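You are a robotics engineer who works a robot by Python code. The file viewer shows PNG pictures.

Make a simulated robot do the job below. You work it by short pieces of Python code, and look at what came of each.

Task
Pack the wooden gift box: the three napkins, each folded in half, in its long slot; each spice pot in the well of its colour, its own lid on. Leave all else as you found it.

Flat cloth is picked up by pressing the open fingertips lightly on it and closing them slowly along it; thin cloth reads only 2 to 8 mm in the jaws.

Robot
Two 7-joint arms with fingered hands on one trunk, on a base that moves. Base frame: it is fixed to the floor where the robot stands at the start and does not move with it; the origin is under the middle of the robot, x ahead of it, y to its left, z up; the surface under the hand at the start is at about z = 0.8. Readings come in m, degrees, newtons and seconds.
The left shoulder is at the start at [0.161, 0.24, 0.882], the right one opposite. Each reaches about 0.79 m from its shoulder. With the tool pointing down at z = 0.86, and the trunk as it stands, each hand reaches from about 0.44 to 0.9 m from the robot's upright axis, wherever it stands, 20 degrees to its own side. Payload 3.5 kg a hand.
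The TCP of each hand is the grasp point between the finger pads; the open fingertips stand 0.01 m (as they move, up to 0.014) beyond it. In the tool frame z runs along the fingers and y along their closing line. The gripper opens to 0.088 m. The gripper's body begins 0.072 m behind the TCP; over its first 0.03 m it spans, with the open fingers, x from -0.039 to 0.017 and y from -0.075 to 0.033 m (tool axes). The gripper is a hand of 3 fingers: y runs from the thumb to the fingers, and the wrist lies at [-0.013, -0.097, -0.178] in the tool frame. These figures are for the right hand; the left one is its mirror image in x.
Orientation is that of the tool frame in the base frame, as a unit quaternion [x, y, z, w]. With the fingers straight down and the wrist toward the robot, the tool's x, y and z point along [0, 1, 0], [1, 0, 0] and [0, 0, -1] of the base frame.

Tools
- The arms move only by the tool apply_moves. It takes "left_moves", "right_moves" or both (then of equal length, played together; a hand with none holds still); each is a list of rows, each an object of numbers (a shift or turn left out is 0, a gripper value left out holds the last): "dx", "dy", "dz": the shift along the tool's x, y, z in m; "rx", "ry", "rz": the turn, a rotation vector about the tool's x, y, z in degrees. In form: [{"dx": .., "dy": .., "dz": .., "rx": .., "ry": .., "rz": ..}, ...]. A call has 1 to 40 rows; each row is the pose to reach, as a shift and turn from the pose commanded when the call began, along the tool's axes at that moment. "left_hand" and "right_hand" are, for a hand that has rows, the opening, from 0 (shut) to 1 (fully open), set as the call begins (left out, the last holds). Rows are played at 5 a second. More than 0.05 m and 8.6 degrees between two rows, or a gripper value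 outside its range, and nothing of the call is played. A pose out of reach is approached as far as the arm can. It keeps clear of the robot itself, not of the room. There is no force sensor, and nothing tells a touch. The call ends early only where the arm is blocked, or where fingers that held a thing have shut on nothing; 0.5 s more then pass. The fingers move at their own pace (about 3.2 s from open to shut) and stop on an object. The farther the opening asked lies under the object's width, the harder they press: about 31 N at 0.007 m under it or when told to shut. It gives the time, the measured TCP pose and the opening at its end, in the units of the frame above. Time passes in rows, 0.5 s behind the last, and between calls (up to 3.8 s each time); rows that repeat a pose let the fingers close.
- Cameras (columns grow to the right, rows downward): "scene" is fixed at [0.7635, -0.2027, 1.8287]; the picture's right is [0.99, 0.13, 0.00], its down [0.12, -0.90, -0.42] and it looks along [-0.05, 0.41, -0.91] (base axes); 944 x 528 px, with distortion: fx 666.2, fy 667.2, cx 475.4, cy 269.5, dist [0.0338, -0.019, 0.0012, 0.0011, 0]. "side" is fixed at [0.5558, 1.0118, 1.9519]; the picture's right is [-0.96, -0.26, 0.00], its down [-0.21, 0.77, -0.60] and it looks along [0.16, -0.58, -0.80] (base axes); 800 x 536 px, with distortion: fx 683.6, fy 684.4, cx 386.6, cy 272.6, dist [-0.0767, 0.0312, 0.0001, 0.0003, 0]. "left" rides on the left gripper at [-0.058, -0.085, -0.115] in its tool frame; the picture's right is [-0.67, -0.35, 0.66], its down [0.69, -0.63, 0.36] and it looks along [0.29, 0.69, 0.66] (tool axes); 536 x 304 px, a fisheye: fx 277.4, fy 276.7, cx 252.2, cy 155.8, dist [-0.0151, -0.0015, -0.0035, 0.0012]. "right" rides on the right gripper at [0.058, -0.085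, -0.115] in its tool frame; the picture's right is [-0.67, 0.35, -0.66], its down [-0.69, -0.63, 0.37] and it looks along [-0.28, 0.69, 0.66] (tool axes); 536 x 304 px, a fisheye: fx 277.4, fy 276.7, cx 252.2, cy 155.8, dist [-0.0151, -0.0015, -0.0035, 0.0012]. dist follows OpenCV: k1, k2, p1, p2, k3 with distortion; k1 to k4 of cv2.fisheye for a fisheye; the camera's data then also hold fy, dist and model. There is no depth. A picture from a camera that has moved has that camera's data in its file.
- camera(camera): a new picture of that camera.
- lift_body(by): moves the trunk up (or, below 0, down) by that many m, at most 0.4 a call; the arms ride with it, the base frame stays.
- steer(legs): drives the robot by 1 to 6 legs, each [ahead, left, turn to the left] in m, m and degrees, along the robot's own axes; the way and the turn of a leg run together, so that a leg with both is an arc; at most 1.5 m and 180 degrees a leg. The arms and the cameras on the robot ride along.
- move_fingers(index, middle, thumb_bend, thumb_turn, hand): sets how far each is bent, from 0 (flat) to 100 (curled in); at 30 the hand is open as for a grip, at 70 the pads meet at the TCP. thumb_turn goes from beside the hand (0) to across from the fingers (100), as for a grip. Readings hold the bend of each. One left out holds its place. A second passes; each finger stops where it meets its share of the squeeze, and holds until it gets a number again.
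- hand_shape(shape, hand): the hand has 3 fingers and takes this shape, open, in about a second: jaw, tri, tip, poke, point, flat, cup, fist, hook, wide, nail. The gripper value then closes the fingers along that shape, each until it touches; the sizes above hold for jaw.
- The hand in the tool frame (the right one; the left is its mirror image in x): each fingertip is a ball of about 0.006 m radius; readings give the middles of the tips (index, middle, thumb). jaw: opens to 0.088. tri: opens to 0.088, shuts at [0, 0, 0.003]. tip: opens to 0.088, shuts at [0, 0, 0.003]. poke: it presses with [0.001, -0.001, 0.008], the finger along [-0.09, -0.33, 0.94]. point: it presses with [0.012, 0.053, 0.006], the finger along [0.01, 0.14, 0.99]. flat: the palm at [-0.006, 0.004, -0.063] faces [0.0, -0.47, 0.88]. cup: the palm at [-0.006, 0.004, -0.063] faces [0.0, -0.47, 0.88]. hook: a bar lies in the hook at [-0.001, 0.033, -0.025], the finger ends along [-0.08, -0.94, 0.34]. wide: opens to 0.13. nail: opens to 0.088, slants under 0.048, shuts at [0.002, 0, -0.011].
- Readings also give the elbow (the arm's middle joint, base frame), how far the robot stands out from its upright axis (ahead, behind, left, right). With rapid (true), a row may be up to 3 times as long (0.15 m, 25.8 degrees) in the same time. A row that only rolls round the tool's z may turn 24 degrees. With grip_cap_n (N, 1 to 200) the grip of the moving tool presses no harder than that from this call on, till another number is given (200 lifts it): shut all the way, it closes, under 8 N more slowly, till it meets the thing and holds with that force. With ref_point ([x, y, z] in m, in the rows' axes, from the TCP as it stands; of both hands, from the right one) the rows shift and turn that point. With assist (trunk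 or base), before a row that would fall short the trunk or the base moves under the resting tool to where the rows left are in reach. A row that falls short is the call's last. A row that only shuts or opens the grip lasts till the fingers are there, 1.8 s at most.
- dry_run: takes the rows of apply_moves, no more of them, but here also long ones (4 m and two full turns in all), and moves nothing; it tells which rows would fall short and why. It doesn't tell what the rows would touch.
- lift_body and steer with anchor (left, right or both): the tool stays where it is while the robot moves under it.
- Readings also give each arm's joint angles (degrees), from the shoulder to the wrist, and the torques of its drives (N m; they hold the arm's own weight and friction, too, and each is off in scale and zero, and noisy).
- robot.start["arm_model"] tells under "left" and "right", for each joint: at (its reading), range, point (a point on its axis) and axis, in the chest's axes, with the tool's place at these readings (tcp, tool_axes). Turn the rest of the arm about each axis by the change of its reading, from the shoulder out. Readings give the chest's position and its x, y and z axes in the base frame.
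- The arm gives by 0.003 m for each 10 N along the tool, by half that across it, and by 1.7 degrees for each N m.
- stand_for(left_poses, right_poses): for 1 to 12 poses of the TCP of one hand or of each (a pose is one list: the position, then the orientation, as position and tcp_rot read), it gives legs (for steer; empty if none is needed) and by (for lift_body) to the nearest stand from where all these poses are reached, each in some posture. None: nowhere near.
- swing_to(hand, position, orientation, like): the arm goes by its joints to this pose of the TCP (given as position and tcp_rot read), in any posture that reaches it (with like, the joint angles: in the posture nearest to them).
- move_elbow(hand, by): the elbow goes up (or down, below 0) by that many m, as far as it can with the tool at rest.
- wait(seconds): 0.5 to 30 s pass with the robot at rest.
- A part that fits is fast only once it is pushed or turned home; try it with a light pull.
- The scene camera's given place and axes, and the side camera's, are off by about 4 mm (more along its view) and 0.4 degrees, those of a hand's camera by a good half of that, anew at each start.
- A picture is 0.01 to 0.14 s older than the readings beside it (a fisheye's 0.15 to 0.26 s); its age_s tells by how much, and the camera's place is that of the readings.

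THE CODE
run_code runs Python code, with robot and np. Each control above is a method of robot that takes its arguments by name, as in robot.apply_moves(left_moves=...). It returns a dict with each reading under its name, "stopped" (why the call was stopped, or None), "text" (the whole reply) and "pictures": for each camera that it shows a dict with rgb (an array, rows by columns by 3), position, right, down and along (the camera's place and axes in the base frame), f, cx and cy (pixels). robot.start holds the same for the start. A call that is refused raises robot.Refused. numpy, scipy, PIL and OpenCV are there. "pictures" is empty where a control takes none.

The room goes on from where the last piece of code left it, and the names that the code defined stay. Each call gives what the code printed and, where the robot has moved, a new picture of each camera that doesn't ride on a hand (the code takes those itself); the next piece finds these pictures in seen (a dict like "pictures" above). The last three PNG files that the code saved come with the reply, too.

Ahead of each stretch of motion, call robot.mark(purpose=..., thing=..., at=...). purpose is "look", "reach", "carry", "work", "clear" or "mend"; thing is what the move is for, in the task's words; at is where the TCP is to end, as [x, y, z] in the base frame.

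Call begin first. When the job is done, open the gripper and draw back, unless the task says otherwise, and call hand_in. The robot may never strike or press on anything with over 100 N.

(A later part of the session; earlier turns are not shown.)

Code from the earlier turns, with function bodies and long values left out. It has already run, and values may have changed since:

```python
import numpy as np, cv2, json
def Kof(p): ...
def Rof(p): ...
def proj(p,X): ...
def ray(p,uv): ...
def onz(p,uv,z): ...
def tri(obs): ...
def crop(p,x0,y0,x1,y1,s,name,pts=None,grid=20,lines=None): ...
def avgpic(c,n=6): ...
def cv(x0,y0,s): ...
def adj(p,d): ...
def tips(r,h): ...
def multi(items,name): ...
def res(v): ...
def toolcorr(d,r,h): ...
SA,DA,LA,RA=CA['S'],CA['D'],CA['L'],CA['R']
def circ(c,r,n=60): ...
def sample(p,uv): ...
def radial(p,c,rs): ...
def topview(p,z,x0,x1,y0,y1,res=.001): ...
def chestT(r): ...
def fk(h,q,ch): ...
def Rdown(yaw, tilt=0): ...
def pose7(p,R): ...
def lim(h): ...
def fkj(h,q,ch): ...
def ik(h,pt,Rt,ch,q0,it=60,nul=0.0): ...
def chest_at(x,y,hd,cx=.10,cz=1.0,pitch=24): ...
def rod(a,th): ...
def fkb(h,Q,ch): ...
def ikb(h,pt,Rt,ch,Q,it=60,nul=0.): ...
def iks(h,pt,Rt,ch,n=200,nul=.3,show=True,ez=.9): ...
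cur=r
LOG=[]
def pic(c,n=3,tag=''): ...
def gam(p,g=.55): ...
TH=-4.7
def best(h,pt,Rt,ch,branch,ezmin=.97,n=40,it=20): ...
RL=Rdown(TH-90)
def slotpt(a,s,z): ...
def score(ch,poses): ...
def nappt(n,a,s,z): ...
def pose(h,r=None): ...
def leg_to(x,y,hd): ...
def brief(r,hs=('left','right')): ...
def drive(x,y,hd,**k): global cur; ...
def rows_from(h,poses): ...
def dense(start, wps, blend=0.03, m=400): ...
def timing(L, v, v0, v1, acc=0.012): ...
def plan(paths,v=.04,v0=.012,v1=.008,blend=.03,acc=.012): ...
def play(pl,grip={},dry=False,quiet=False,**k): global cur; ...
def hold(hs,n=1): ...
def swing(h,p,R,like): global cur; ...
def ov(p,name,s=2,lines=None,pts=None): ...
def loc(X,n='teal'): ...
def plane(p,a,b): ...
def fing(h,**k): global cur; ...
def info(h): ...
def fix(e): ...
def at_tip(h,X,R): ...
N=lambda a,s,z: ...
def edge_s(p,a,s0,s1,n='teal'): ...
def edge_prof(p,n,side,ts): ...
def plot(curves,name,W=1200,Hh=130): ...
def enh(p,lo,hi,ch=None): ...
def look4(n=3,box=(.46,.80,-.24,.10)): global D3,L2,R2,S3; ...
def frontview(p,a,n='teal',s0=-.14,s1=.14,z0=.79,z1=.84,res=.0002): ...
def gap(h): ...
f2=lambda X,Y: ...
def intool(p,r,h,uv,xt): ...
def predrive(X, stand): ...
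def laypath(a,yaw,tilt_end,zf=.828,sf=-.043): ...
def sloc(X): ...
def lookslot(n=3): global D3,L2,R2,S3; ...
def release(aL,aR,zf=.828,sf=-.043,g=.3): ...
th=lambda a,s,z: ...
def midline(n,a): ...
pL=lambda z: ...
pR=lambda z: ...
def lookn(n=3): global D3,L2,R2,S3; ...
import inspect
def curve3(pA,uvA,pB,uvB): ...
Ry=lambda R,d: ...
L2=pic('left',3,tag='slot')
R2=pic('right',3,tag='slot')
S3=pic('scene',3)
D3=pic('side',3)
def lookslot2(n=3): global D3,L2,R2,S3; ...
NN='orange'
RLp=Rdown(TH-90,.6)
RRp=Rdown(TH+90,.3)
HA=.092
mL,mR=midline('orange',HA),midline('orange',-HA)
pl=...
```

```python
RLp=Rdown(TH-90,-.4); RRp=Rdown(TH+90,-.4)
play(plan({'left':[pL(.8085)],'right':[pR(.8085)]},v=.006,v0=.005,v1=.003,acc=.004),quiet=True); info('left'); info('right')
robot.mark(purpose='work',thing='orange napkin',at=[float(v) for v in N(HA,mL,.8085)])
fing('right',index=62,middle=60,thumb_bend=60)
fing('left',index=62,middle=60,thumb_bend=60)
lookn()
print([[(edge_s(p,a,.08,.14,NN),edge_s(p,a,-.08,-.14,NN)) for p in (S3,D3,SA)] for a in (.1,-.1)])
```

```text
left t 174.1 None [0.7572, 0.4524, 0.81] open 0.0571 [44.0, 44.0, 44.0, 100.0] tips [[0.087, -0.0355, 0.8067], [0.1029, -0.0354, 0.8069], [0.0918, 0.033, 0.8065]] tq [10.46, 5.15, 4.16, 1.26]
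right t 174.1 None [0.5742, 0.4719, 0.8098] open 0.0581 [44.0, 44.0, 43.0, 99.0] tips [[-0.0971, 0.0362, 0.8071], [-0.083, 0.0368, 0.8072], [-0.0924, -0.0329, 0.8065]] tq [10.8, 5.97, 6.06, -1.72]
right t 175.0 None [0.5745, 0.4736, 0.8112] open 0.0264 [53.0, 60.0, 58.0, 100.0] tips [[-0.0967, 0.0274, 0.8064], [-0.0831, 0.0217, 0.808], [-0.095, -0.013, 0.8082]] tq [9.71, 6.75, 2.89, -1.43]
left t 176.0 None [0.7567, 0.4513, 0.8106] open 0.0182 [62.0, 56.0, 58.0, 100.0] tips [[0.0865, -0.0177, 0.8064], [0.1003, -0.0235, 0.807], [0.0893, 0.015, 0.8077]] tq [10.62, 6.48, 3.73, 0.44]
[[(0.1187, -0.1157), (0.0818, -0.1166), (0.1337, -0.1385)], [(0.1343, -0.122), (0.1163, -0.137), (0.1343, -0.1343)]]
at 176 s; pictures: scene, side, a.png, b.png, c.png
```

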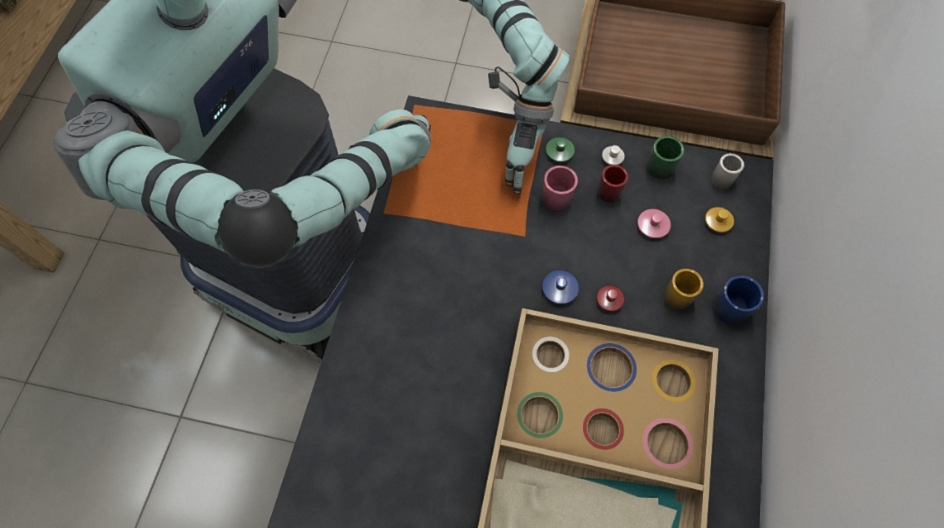

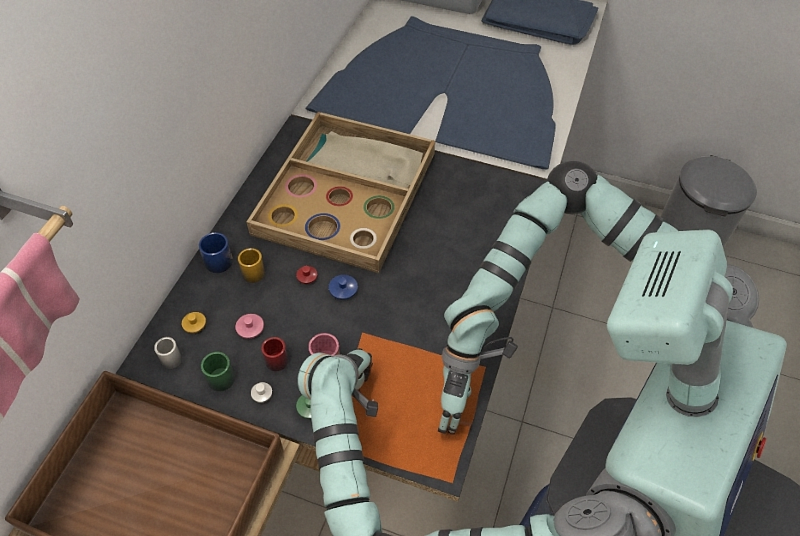

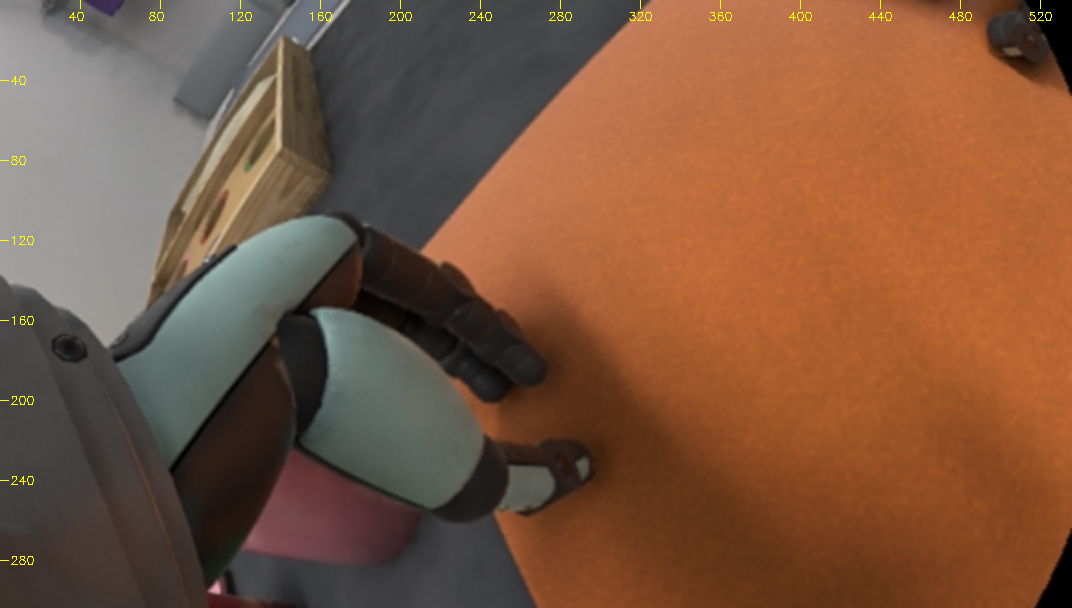

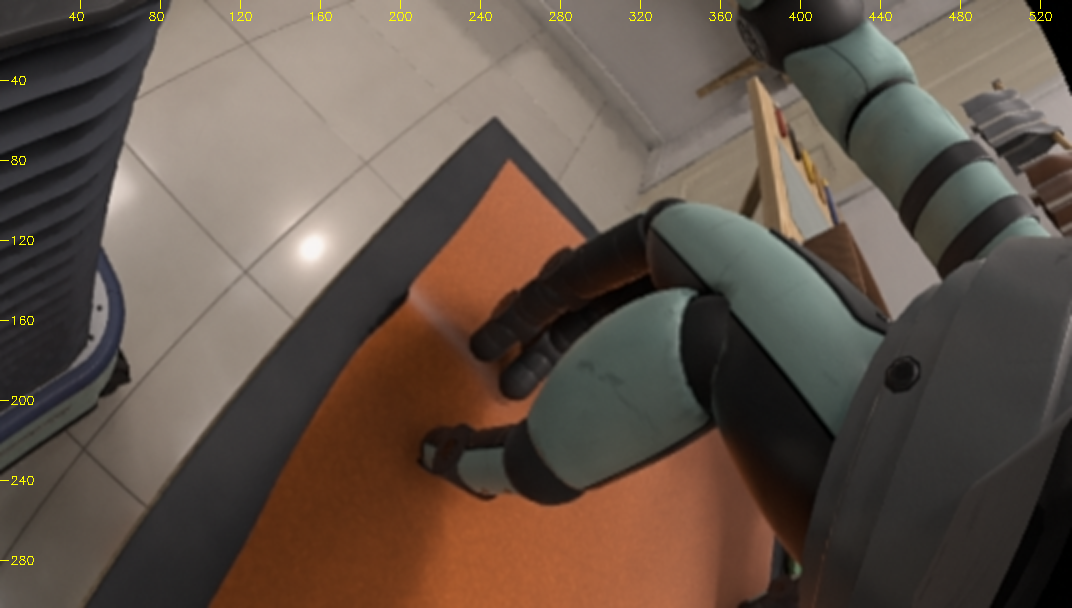

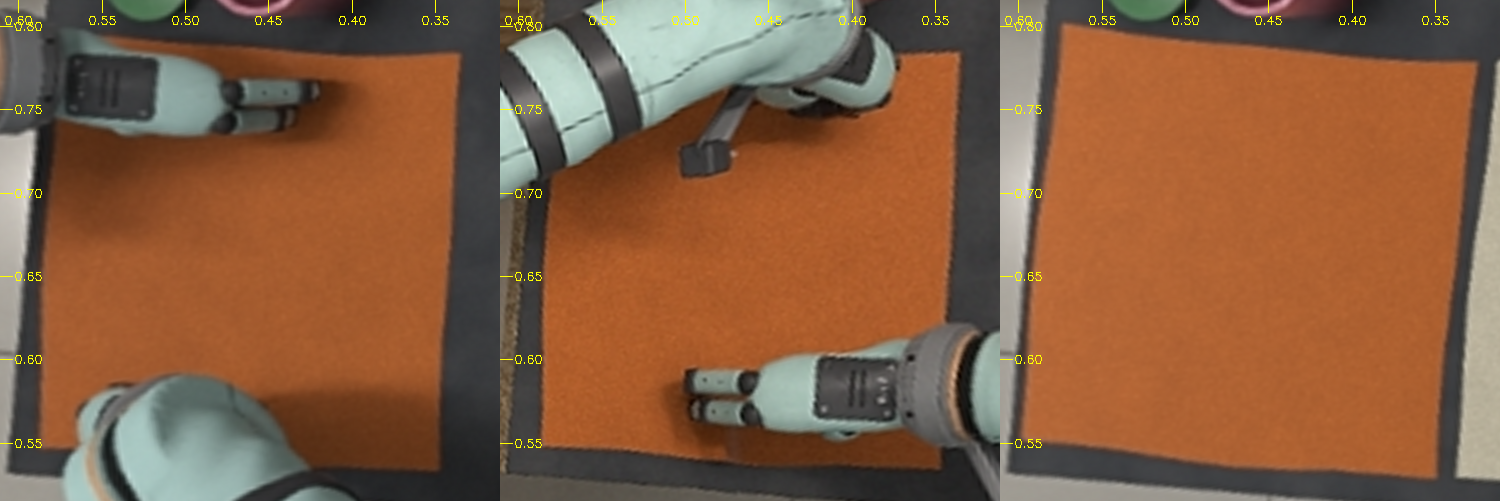

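```python
multi([(enh(R2,20,220),160,70,290,220,6),(enh(D3,20,220),435,400,490,490,10)],'a.png')
for z in (.803,.807,.811,.815): print(z,loc(onz(R2,[(204,146),(225,168),(250,199)],z),NN)[:,:2].tolist())
print('corner+',loc(onz(R2,[(255,79.5)],.8012),NN),loc(onz(S3,[(414.5,105.5)],.8012),NN),'corner-',loc(onz(S3,[(385,213.5)],.8012),NN))
print('feet',loc(onz(R2,[(207,139),(180,173),(160,206)],.8012),NN))
print('far corners',loc(onz(S3,[(525.5,235)],.8012),NN))
print('start',loc(onz(SA,[(417.5,101),(383,212),(521,240.5),(547,124.5)],.8012),NN))
```

```text
0.803 [[-0.1275, 0.0203], [-0.1089, 0.0192], [-0.0841, 0.0148]]
0.807 [[-0.1282, 0.0168], [-0.1102, 0.0158], [-0.0862, 0.0115]]
0.811 [[-0.129, 0.0134], [-0.1116, 0.0124], [-0.0884, 0.0082]]
0.815 [[-0.1298, 0.0099], [-0.113, 0.009], [-0.0905, 0.005]]
corner+ [[-0.1277  0.115   0.8012]] [[-0.1264  0.1133  0.8012]] corner- [[-0.1191 -0.124   0.8012]]
feet [[-0.1283  0.0276  0.8012]
 [-0.1289 -0.0043  0.8012]
 [-0.1272 -0.0275  0.8012]]
far corners [[ 0.1294 -0.1133  0.8012]]
start [[-0.1235  0.1248  0.8012]
 [-0.1233 -0.1218  0.8012]
 [ 0.1238 -0.1254  0.8012]
 [ 0.1265  0.1236  0.8012]]
at 176 s; pictures: a.png
```

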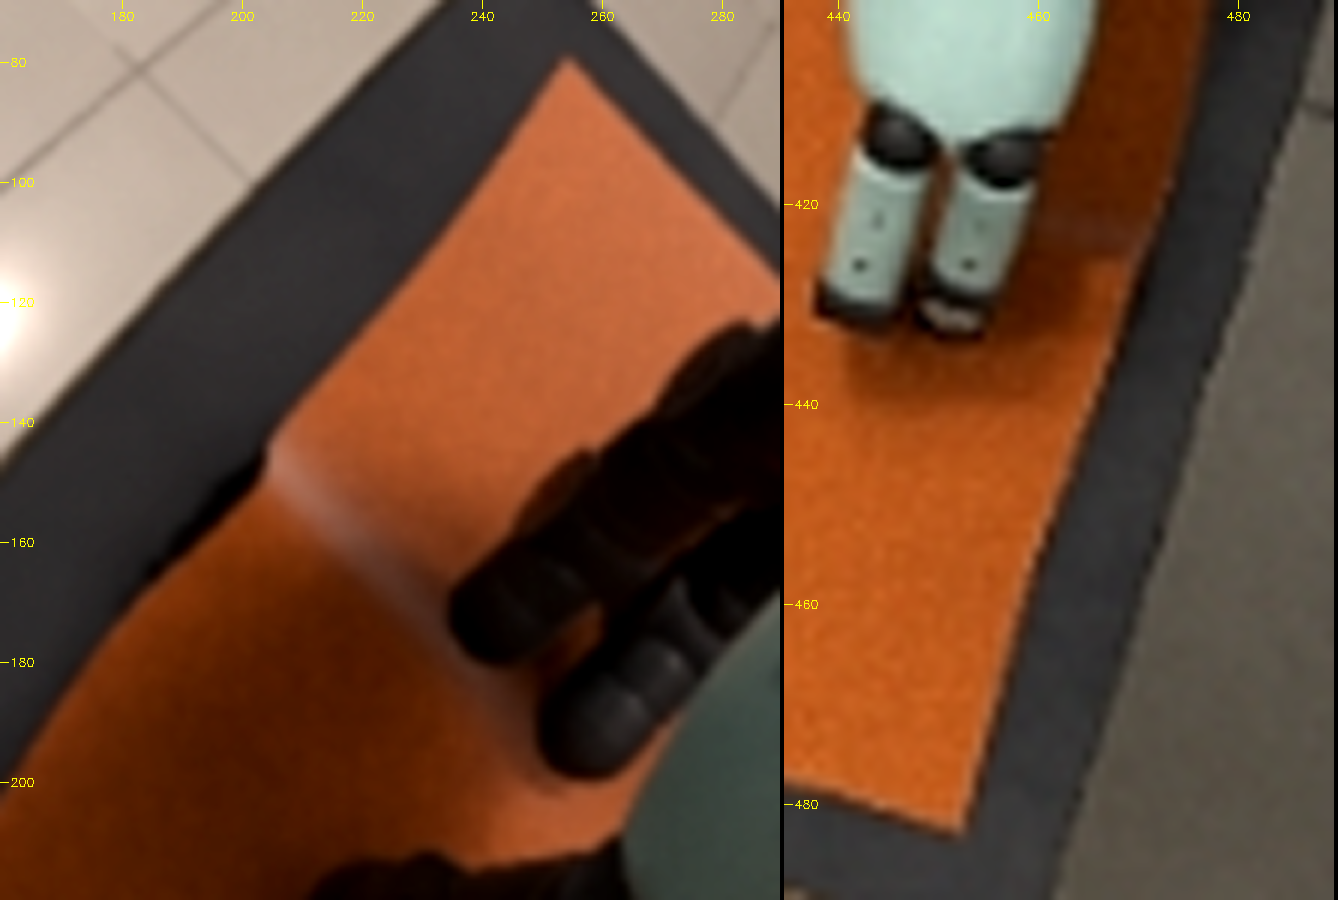

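```python
mL,mR=.0238,-.020
robot.mark(purpose='mend',thing='orange napkin',at=[float(v) for v in N(HA,mL,.8085)])
play(plan({'left':[(N(HA,0,.818),RLp),pL(.826)],'right':[(N(-HA,.002,.820),RRp),pR(.828)]},v=.012,v0=.006,v1=.008,acc=.004,blend=.006),quiet=True)
fing('right',index=44,middle=44,thumb_bend=54)
fing('left',index=44,middle=44,thumb_bend=54)
def level(h,yaw,t0,want=.0007):
    T=tips(cur,h); y=np.array(cur[h+'_fingertips'])[:,1]; span=y[:2].mean()-y[2]
    d=T[:2,2].min()-T[2,2]; dt=np.degrees((want-d)/span); ext=pose(h)[0][2]-T[2,2]+np.radians(dt)*(-y[2])
    print(h,'thumb lower by',round(d,4),'tilt',round(t0+dt,2),'ext',round(ext,4)); return t0+dt,ext
tL,eL=level('left',TH-90,-.4); tR,eR=level('right',TH+90,-.4)
lookn()
```

```text
right t 178.5 None [0.5722, 0.4486, 0.8279] open 0.0442 [44.0, 44.0, 51.0, 100.0] tips [[-0.0969, 0.0139, 0.8239], [-0.0832, 0.0126, 0.8244], [-0.0932, -0.0455, 0.8249]] tq [12.15, 5.64, 7.74, -1.76]
left t 179.4 None [0.7593, 0.4769, 0.8259] open 0.0439 [44.0, 44.0, 55.0, 99.0] tips [[0.0866, -0.0123, 0.8216], [0.1007, -0.0114, 0.8227], [0.0901, 0.0476, 0.8237]] tq [12.85, 6.0, 5.8, 1.54]
left thumb lower by -0.0021 tilt 2.29 ext 0.0033
right thumb lower by -0.0022 tilt 2.37 ext 0.0043
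at 179 s; pictures: scene, side, a.png, b.png, c.png
```

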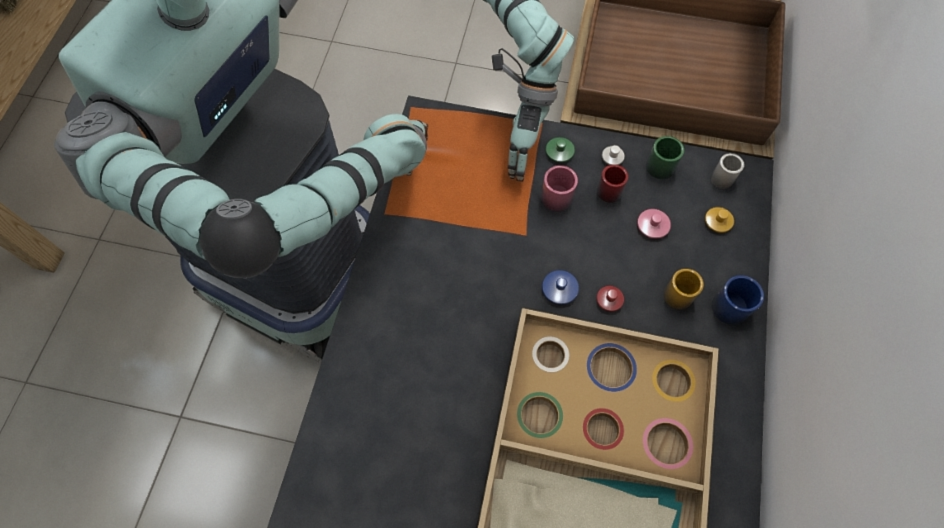

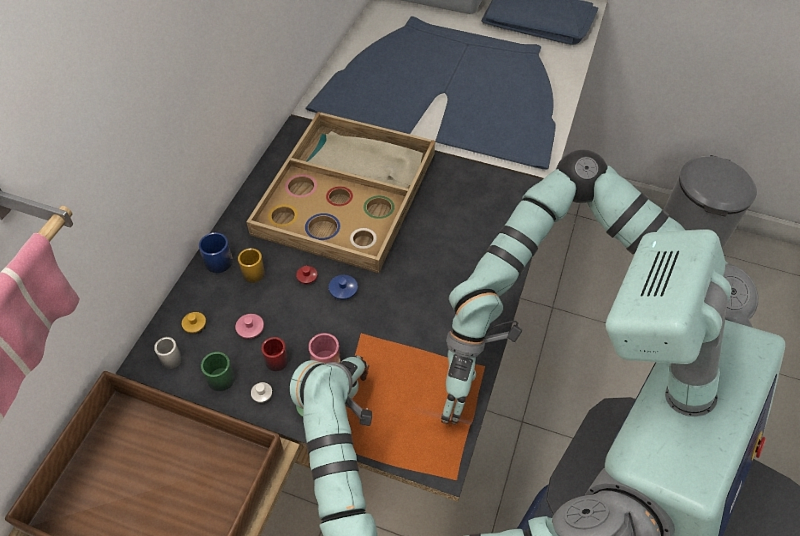

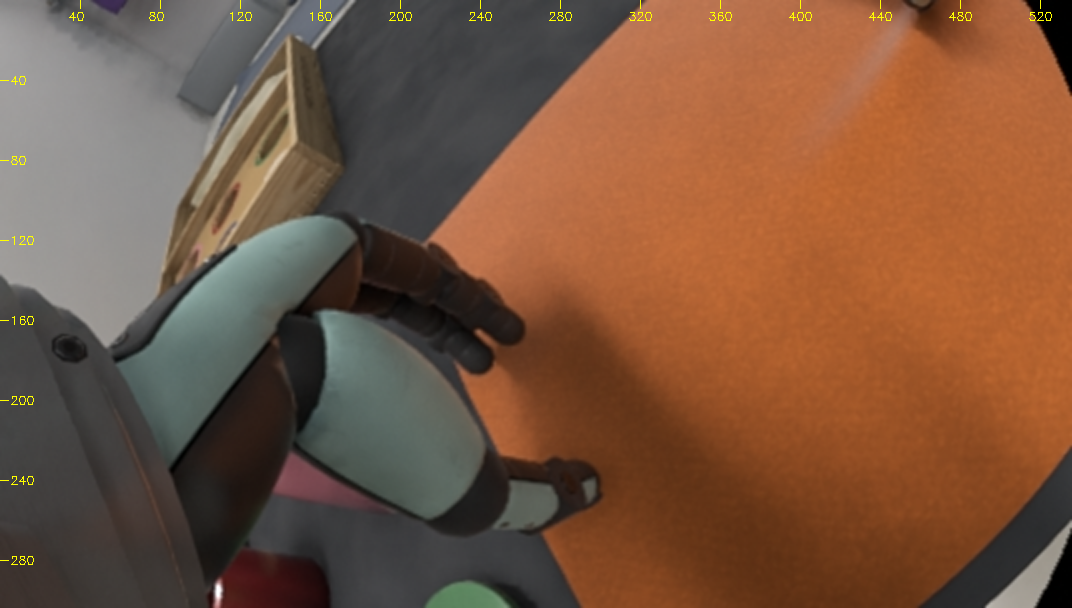

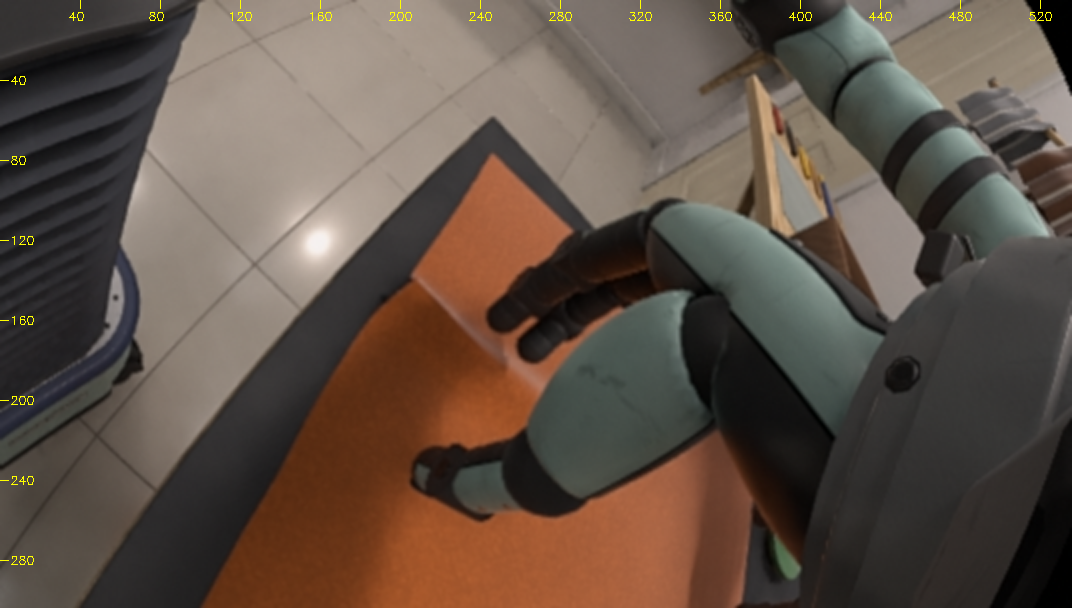

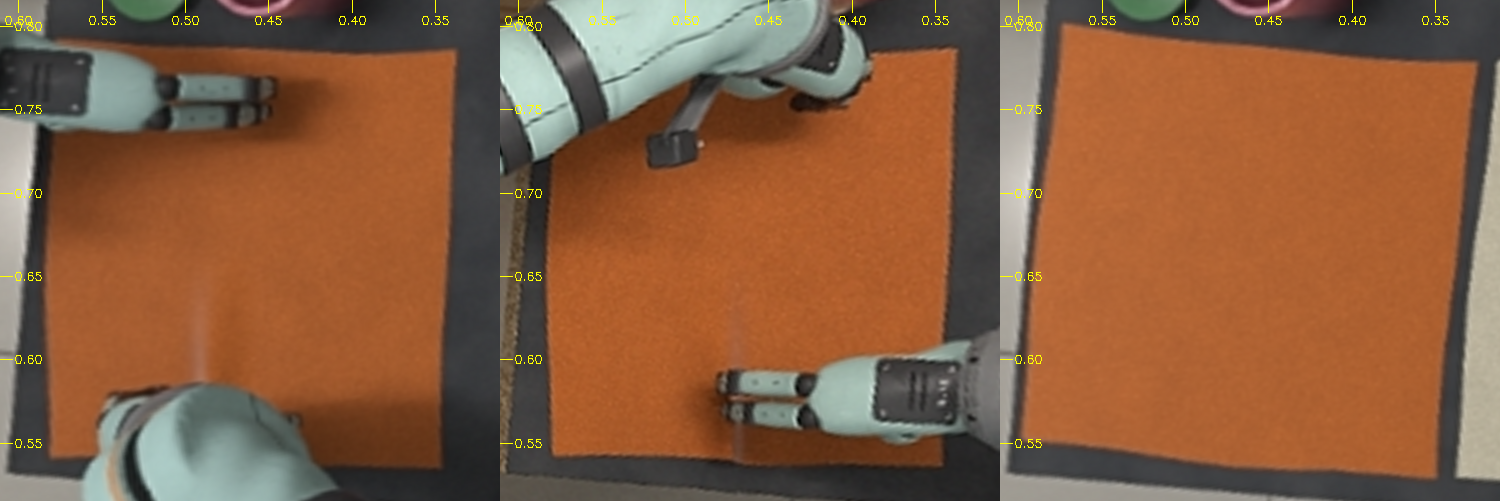

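```python
for a in (.07,.09,.11): print(a,[edge_s(p,a,-.10,-.135,NN) for p in (S3,D3,SA)], edge_s(SA,a,.11,.129,NN), edge_s(DA,a,.11,.129,NN))
print(loc(onz(S3,[(526.5,233.5)],.8012),NN))
```

```text
0.07 [-0.1153, -0.1162, -0.1246] 0.1241 0.1241
0.09 [-0.1147, -0.1144, -0.1249] 0.1238 0.1232
0.11 [-0.1141, -0.1138, -0.1258] 0.1229 0.1232
[[ 0.1306 -0.11    0.8012]]
at 179 s; pictures: none, as the robot has not moved
```

```python
mL=.0265; RLp=Rdown(TH-90,1.8)
robot.mark(purpose='work',thing='orange napkin',at=[float(v) for v in pL(.8083)[0]])
play(plan({'left':[pL(.8083)]},v=.008,v0=.006,v1=.003,acc=.004),quiet=True); info('left')
fing('left',index=60,middle=58,thumb_bend=64)
lookn()
print([edge_s(p,.09,-.08,-.135,NN) for p in (S3,D3)])
```

```text
left t 180.6 None [0.7588, 0.4799, 0.8106] open 0.0436 [44.0, 44.0, 54.0, 100.0] tips [[0.0857, -0.0095, 0.8076], [0.0998, -0.0085, 0.8086], [0.0894, 0.0505, 0.8076]] tq [10.02, 5.8, 3.4, 0.82]
left t 181.4 None [0.7598, 0.4813, 0.8113] open 0.0238 [60.0, 57.0, 61.0, 100.0] tips [[0.0865, 0.0108, 0.8087], [0.1015, 0.0081, 0.8085], [0.0912, 0.0494, 0.807]] tq [9.99, 3.46, 2.74, 1.71]
[-0.1145, -0.1142]
at 181 s; pictures: scene, side, a.png, b.png, c.png
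```

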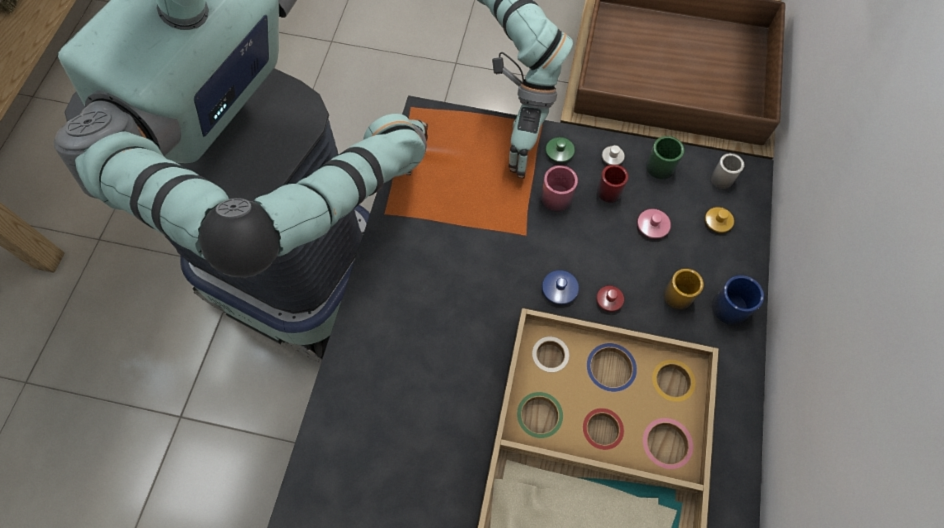

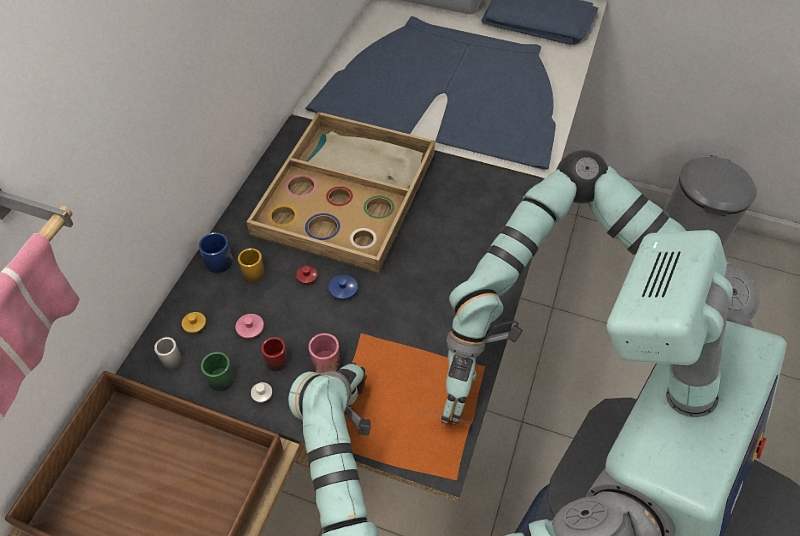

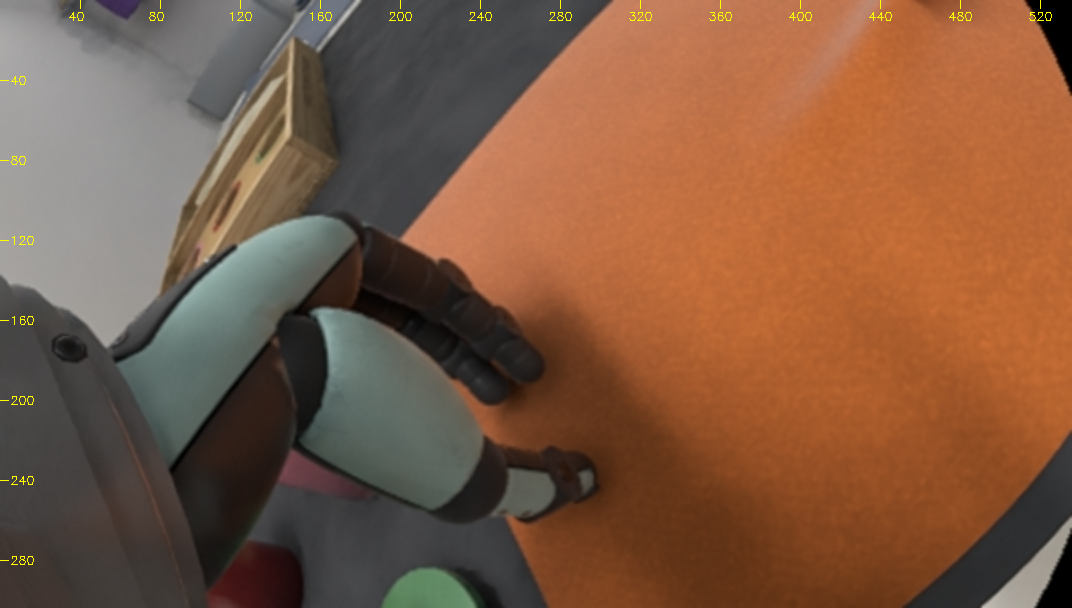

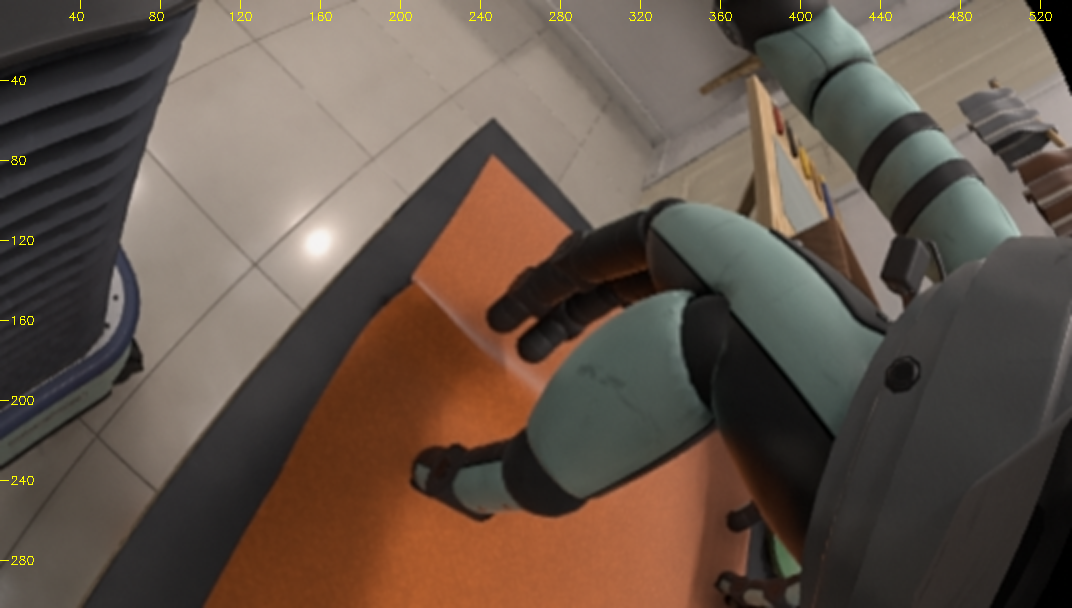

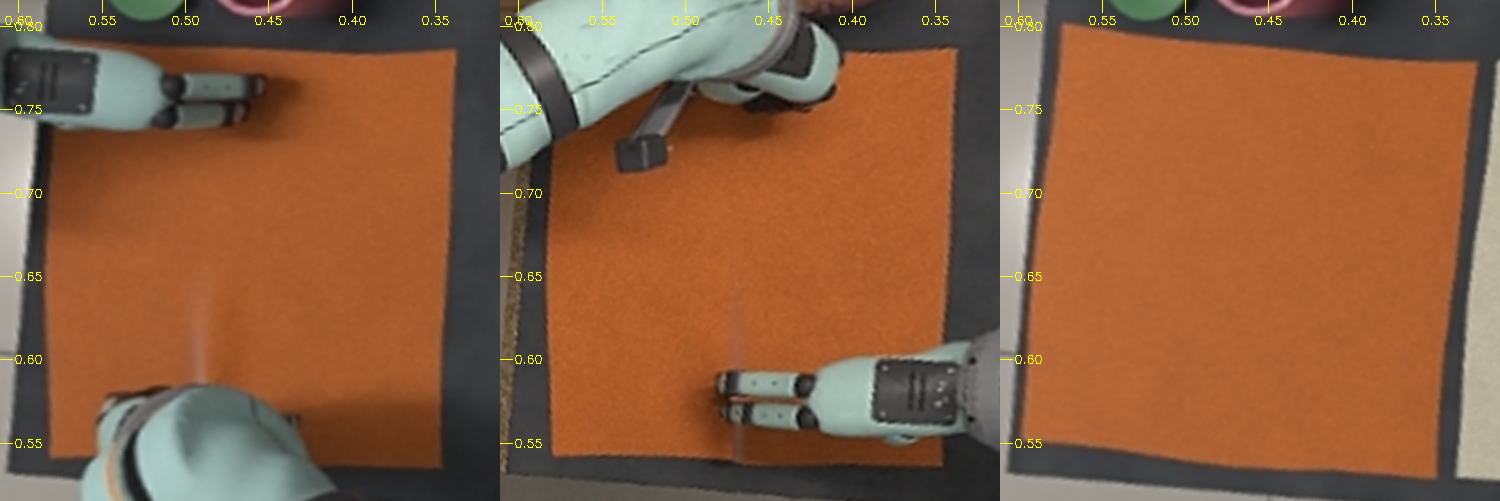

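```python
robot.mark(purpose='mend',thing='orange napkin',at=[float(v) for v in pL(.8074)[0]])
fing('left',index=44,middle=43)
RLp=Rdown(TH-90,-.5)
play({'left':[pL(.8074)]*2},quiet=True); info('left')
print(cur['left_fingertips'])
```

```text
left t 182.3 None [0.7598, 0.4812, 0.8113] open 0.0409 [44.0, 43.0, 59.0, 100.0] tips [[0.0868, -0.007, 0.8083], [0.1014, -0.0081, 0.8097], [0.0912, 0.0493, 0.8071]] tq [9.79, 3.55, 3.02, 1.79]
left t 183.0 None [0.7599, 0.4808, 0.8105] open 0.0406 [44.0, 44.0, 58.0, 100.0] tips [[0.0869, -0.0073, 0.8064], [0.1015, -0.0084, 0.8078], [0.0895, 0.048, 0.8074]] tq [9.42, 3.79, 2.67, 1.23]
[[-0.0051, 0.0344, 0.0037], [0.0095, 0.0355, 0.0023], [-0.0026, -0.0209, 0.0034]]
at 183 s; pictures: scene, side
```

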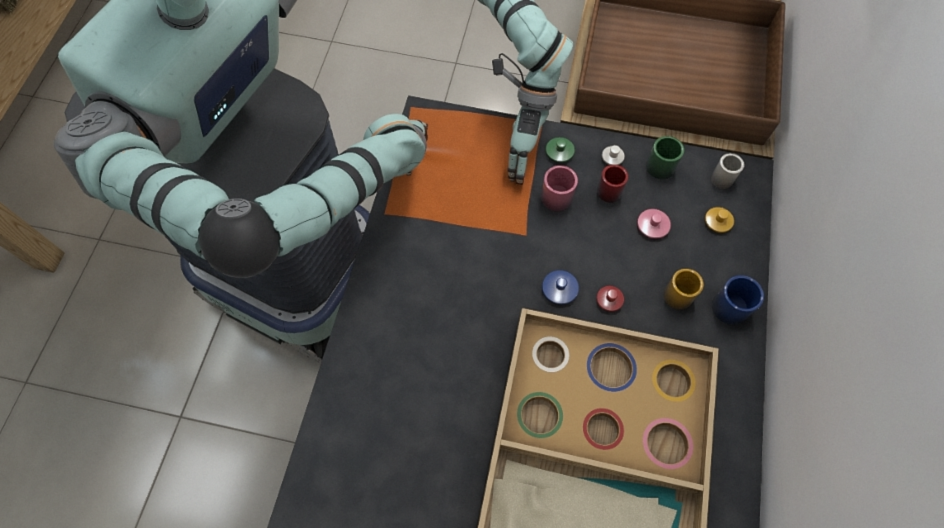

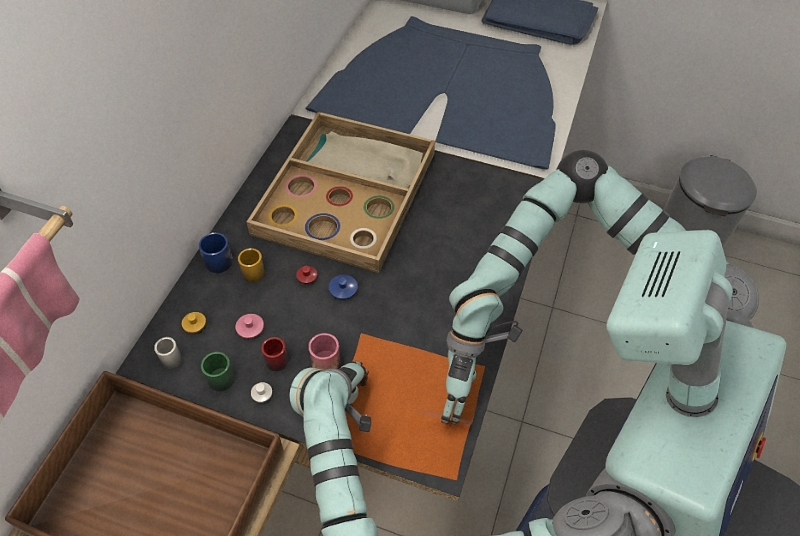

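```python
fing('left',index=60,middle=57)
lookn()
print([edge_s(p,.09,-.08,-.135,NN) for p in (S3,D3)])
```

```text
left t 183.9 None [0.7591, 0.4771, 0.8104] open 0.0168 [59.0, 50.0, 63.0, 100.0] tips [[0.0865, 0.0064, 0.8058], [0.1017, -0.0041, 0.8065], [0.0889, 0.0364, 0.8066]] tq [7.78, 7.72, 2.83, 0.31]
[-0.1142, -0.1136]
at 184 s; pictures: scene, side, a.png, b.png, c.png
```

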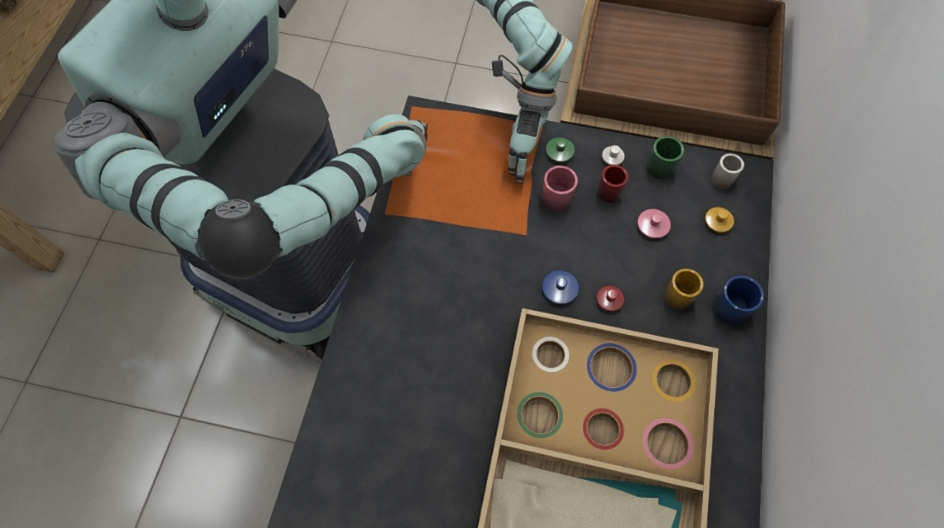

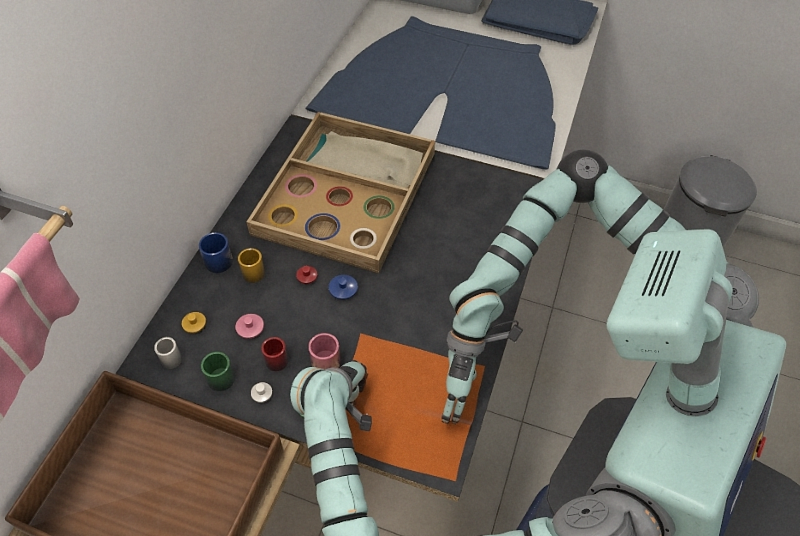

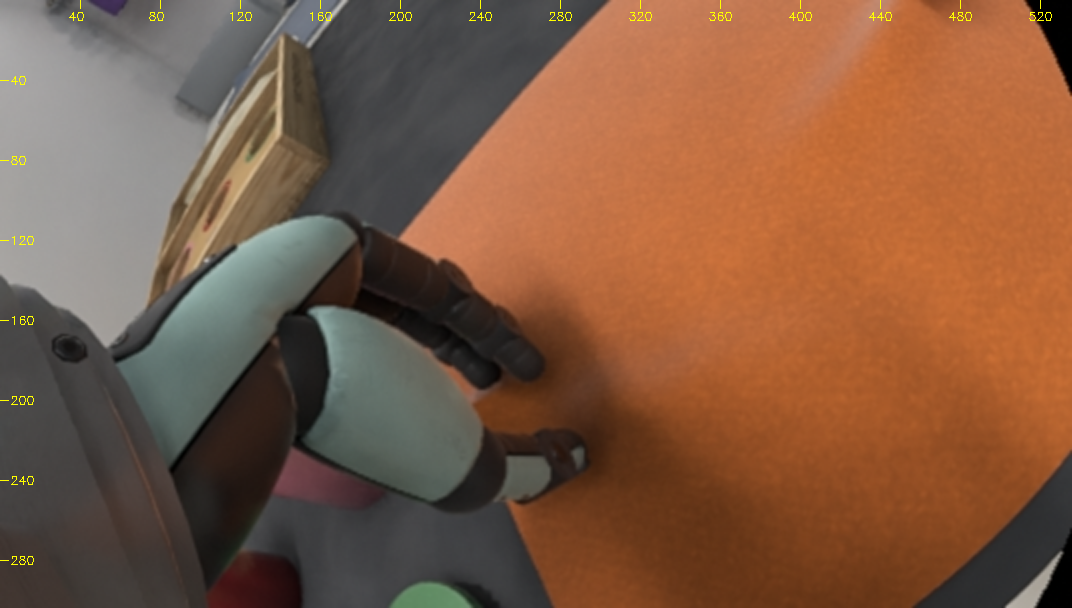

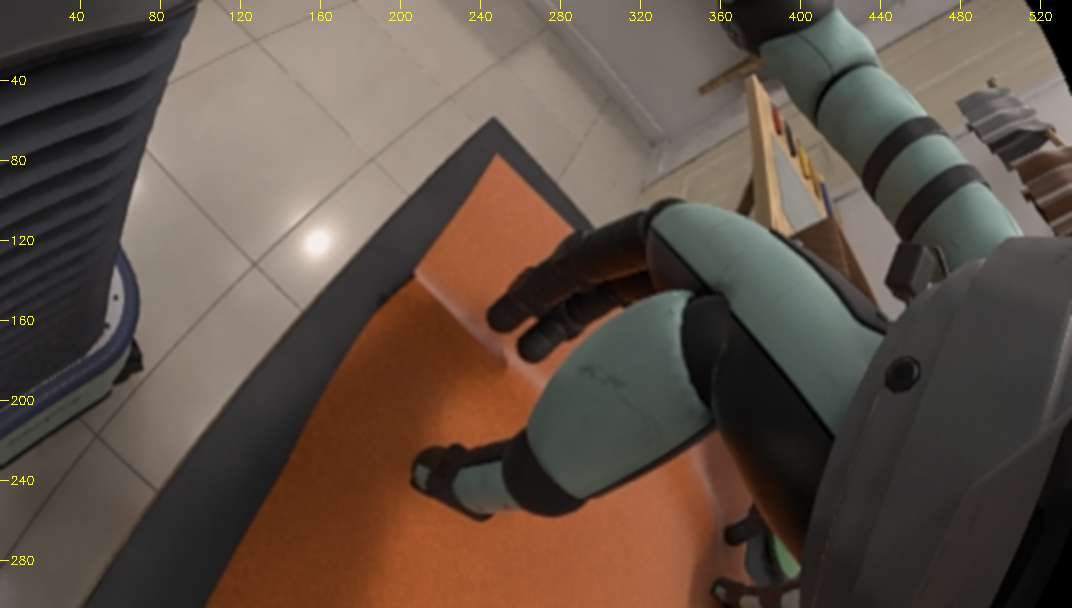

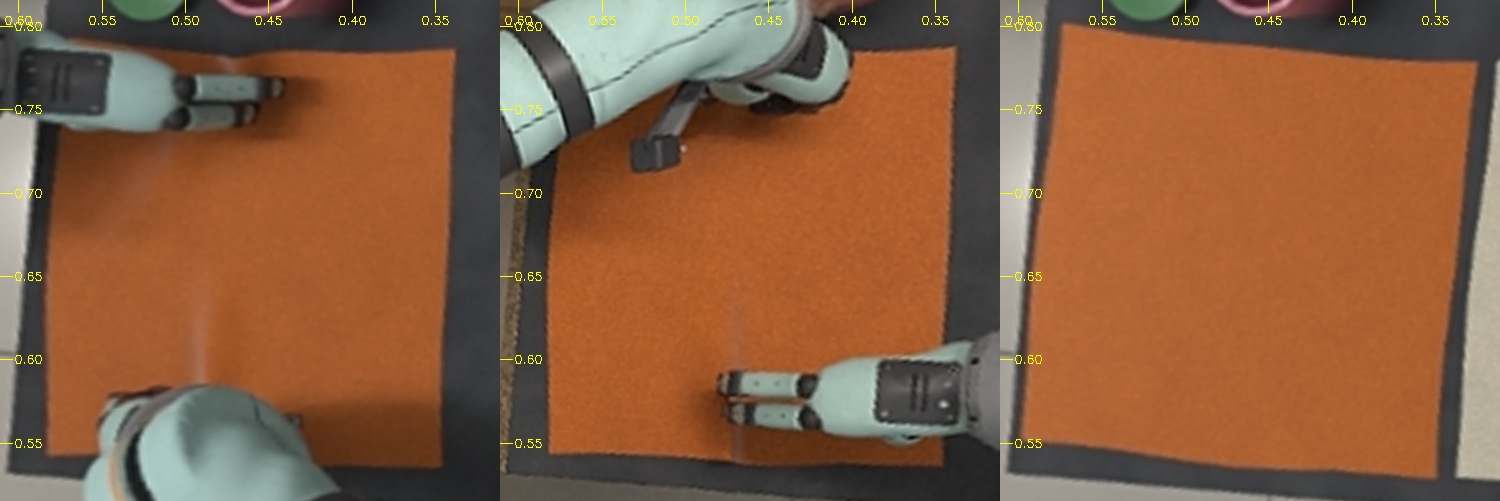

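```python
multi([(enh(R2,20,220),170,70,300,220,6),(enh(D3,20,220),435,400,490,490,10)],'a.png')
for z in (.807,.811,.815,.819): print(z,loc(onz(R2,[(208,137),(230,160),(252,180),(272,196)],z),NN)[:,:2].tolist(), loc(onz(D3,[(469,420.5),(463,420)],z),NN)[:,:2].tolist())
print('corner+',loc(onz(R2,[(249,77)],.8012),NN),'corner-',loc(onz(S3,[(385,214)],.8012),NN))
print('feet',loc(onz(R2,[(190,152),(183,160)],.8012),NN))
```

```text
0.807 [[-0.1271, 0.0141], [-0.105, 0.0131], [-0.0829, 0.014], [-0.0619, 0.0163]] [[-0.1227, -0.0033], [-0.1122, -0.0005]]
0.811 [[-0.1278, 0.0105], [-0.1064, 0.0095], [-0.0849, 0.0104], [-0.0645, 0.0126]] [[-0.1228, -0.0014], [-0.1124, 0.0014]]
0.815 [[-0.1285, 0.0068], [-0.1077, 0.0059], [-0.0869, 0.0068], [-0.0671, 0.009]] [[-0.123, 0.0005], [-0.1125, 0.0033]]
0.819 [[-0.1292, 0.0032], [-0.109, 0.0023], [-0.0889, 0.0031], [-0.0697, 0.0053]] [[-0.1231, 0.0024], [-0.1127, 0.0052]]
corner+ [[-0.1313  0.1098  0.8012]] corner- [[-0.1188 -0.125   0.8012]]
feet [[-0.1295 -0.0013  0.8012]
 [-0.1299 -0.0098  0.8012]]
at 184 s; pictures: a.png
```

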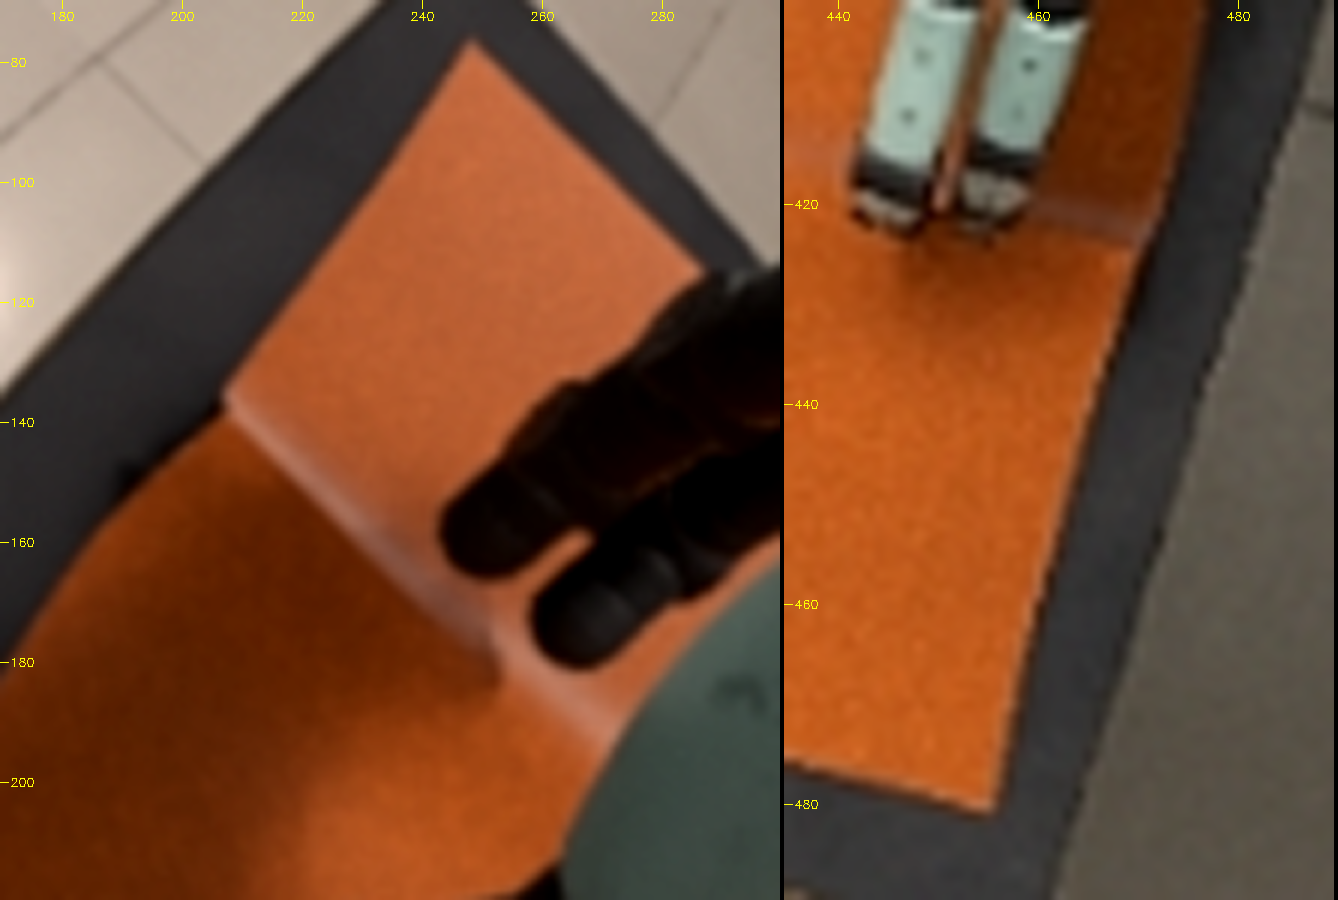

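```python
mR=.007; RRp=Rdown(TH+90,0)
robot.mark(purpose='reach',thing='orange napkin',at=[float(v) for v in pR(.8103)[0]])
pl=plan({'left':[(N(HA,mL,.82),RLp),(N(.078,.022,.845),RL)],'right':[(N(-HA,.002,.828),RRp),pR(.822),pR(.8103)]},v=.009,v0=.008,v1=.003,acc=.004,blend=.006)
play(pl,grip={'right':.31},quiet=True); info('right'); info('left')
lookn()
multi([(enh(R2,20,220),150,100,300,270,5),(enh(L2,20,220),200,0,536,304,3)],'a.png')
```

```text
right t 185.5 None [0.5746, 0.4752, 0.8108] open 0.0267 [57.0, 57.0, 57.0, 100.0] tips [[-0.097, 0.0257, 0.8071], [-0.0828, 0.026, 0.8082], [-0.0924, -0.0138, 0.808]] tq [12.72, 6.48, 7.4, -1.55]
left t 185.5 None [0.7453, 0.4763, 0.8447] open 0.0158 [60.0, 56.0, 63.0, 100.0] tips [[0.0729, 0.0045, 0.8401], [0.087, 0.0001, 0.8409], [0.0752, 0.0345, 0.8409]] tq [12.95, 5.55, 5.78, 1.05]
at 185 s; pictures: scene, side, b.png, c.png, a.png
```

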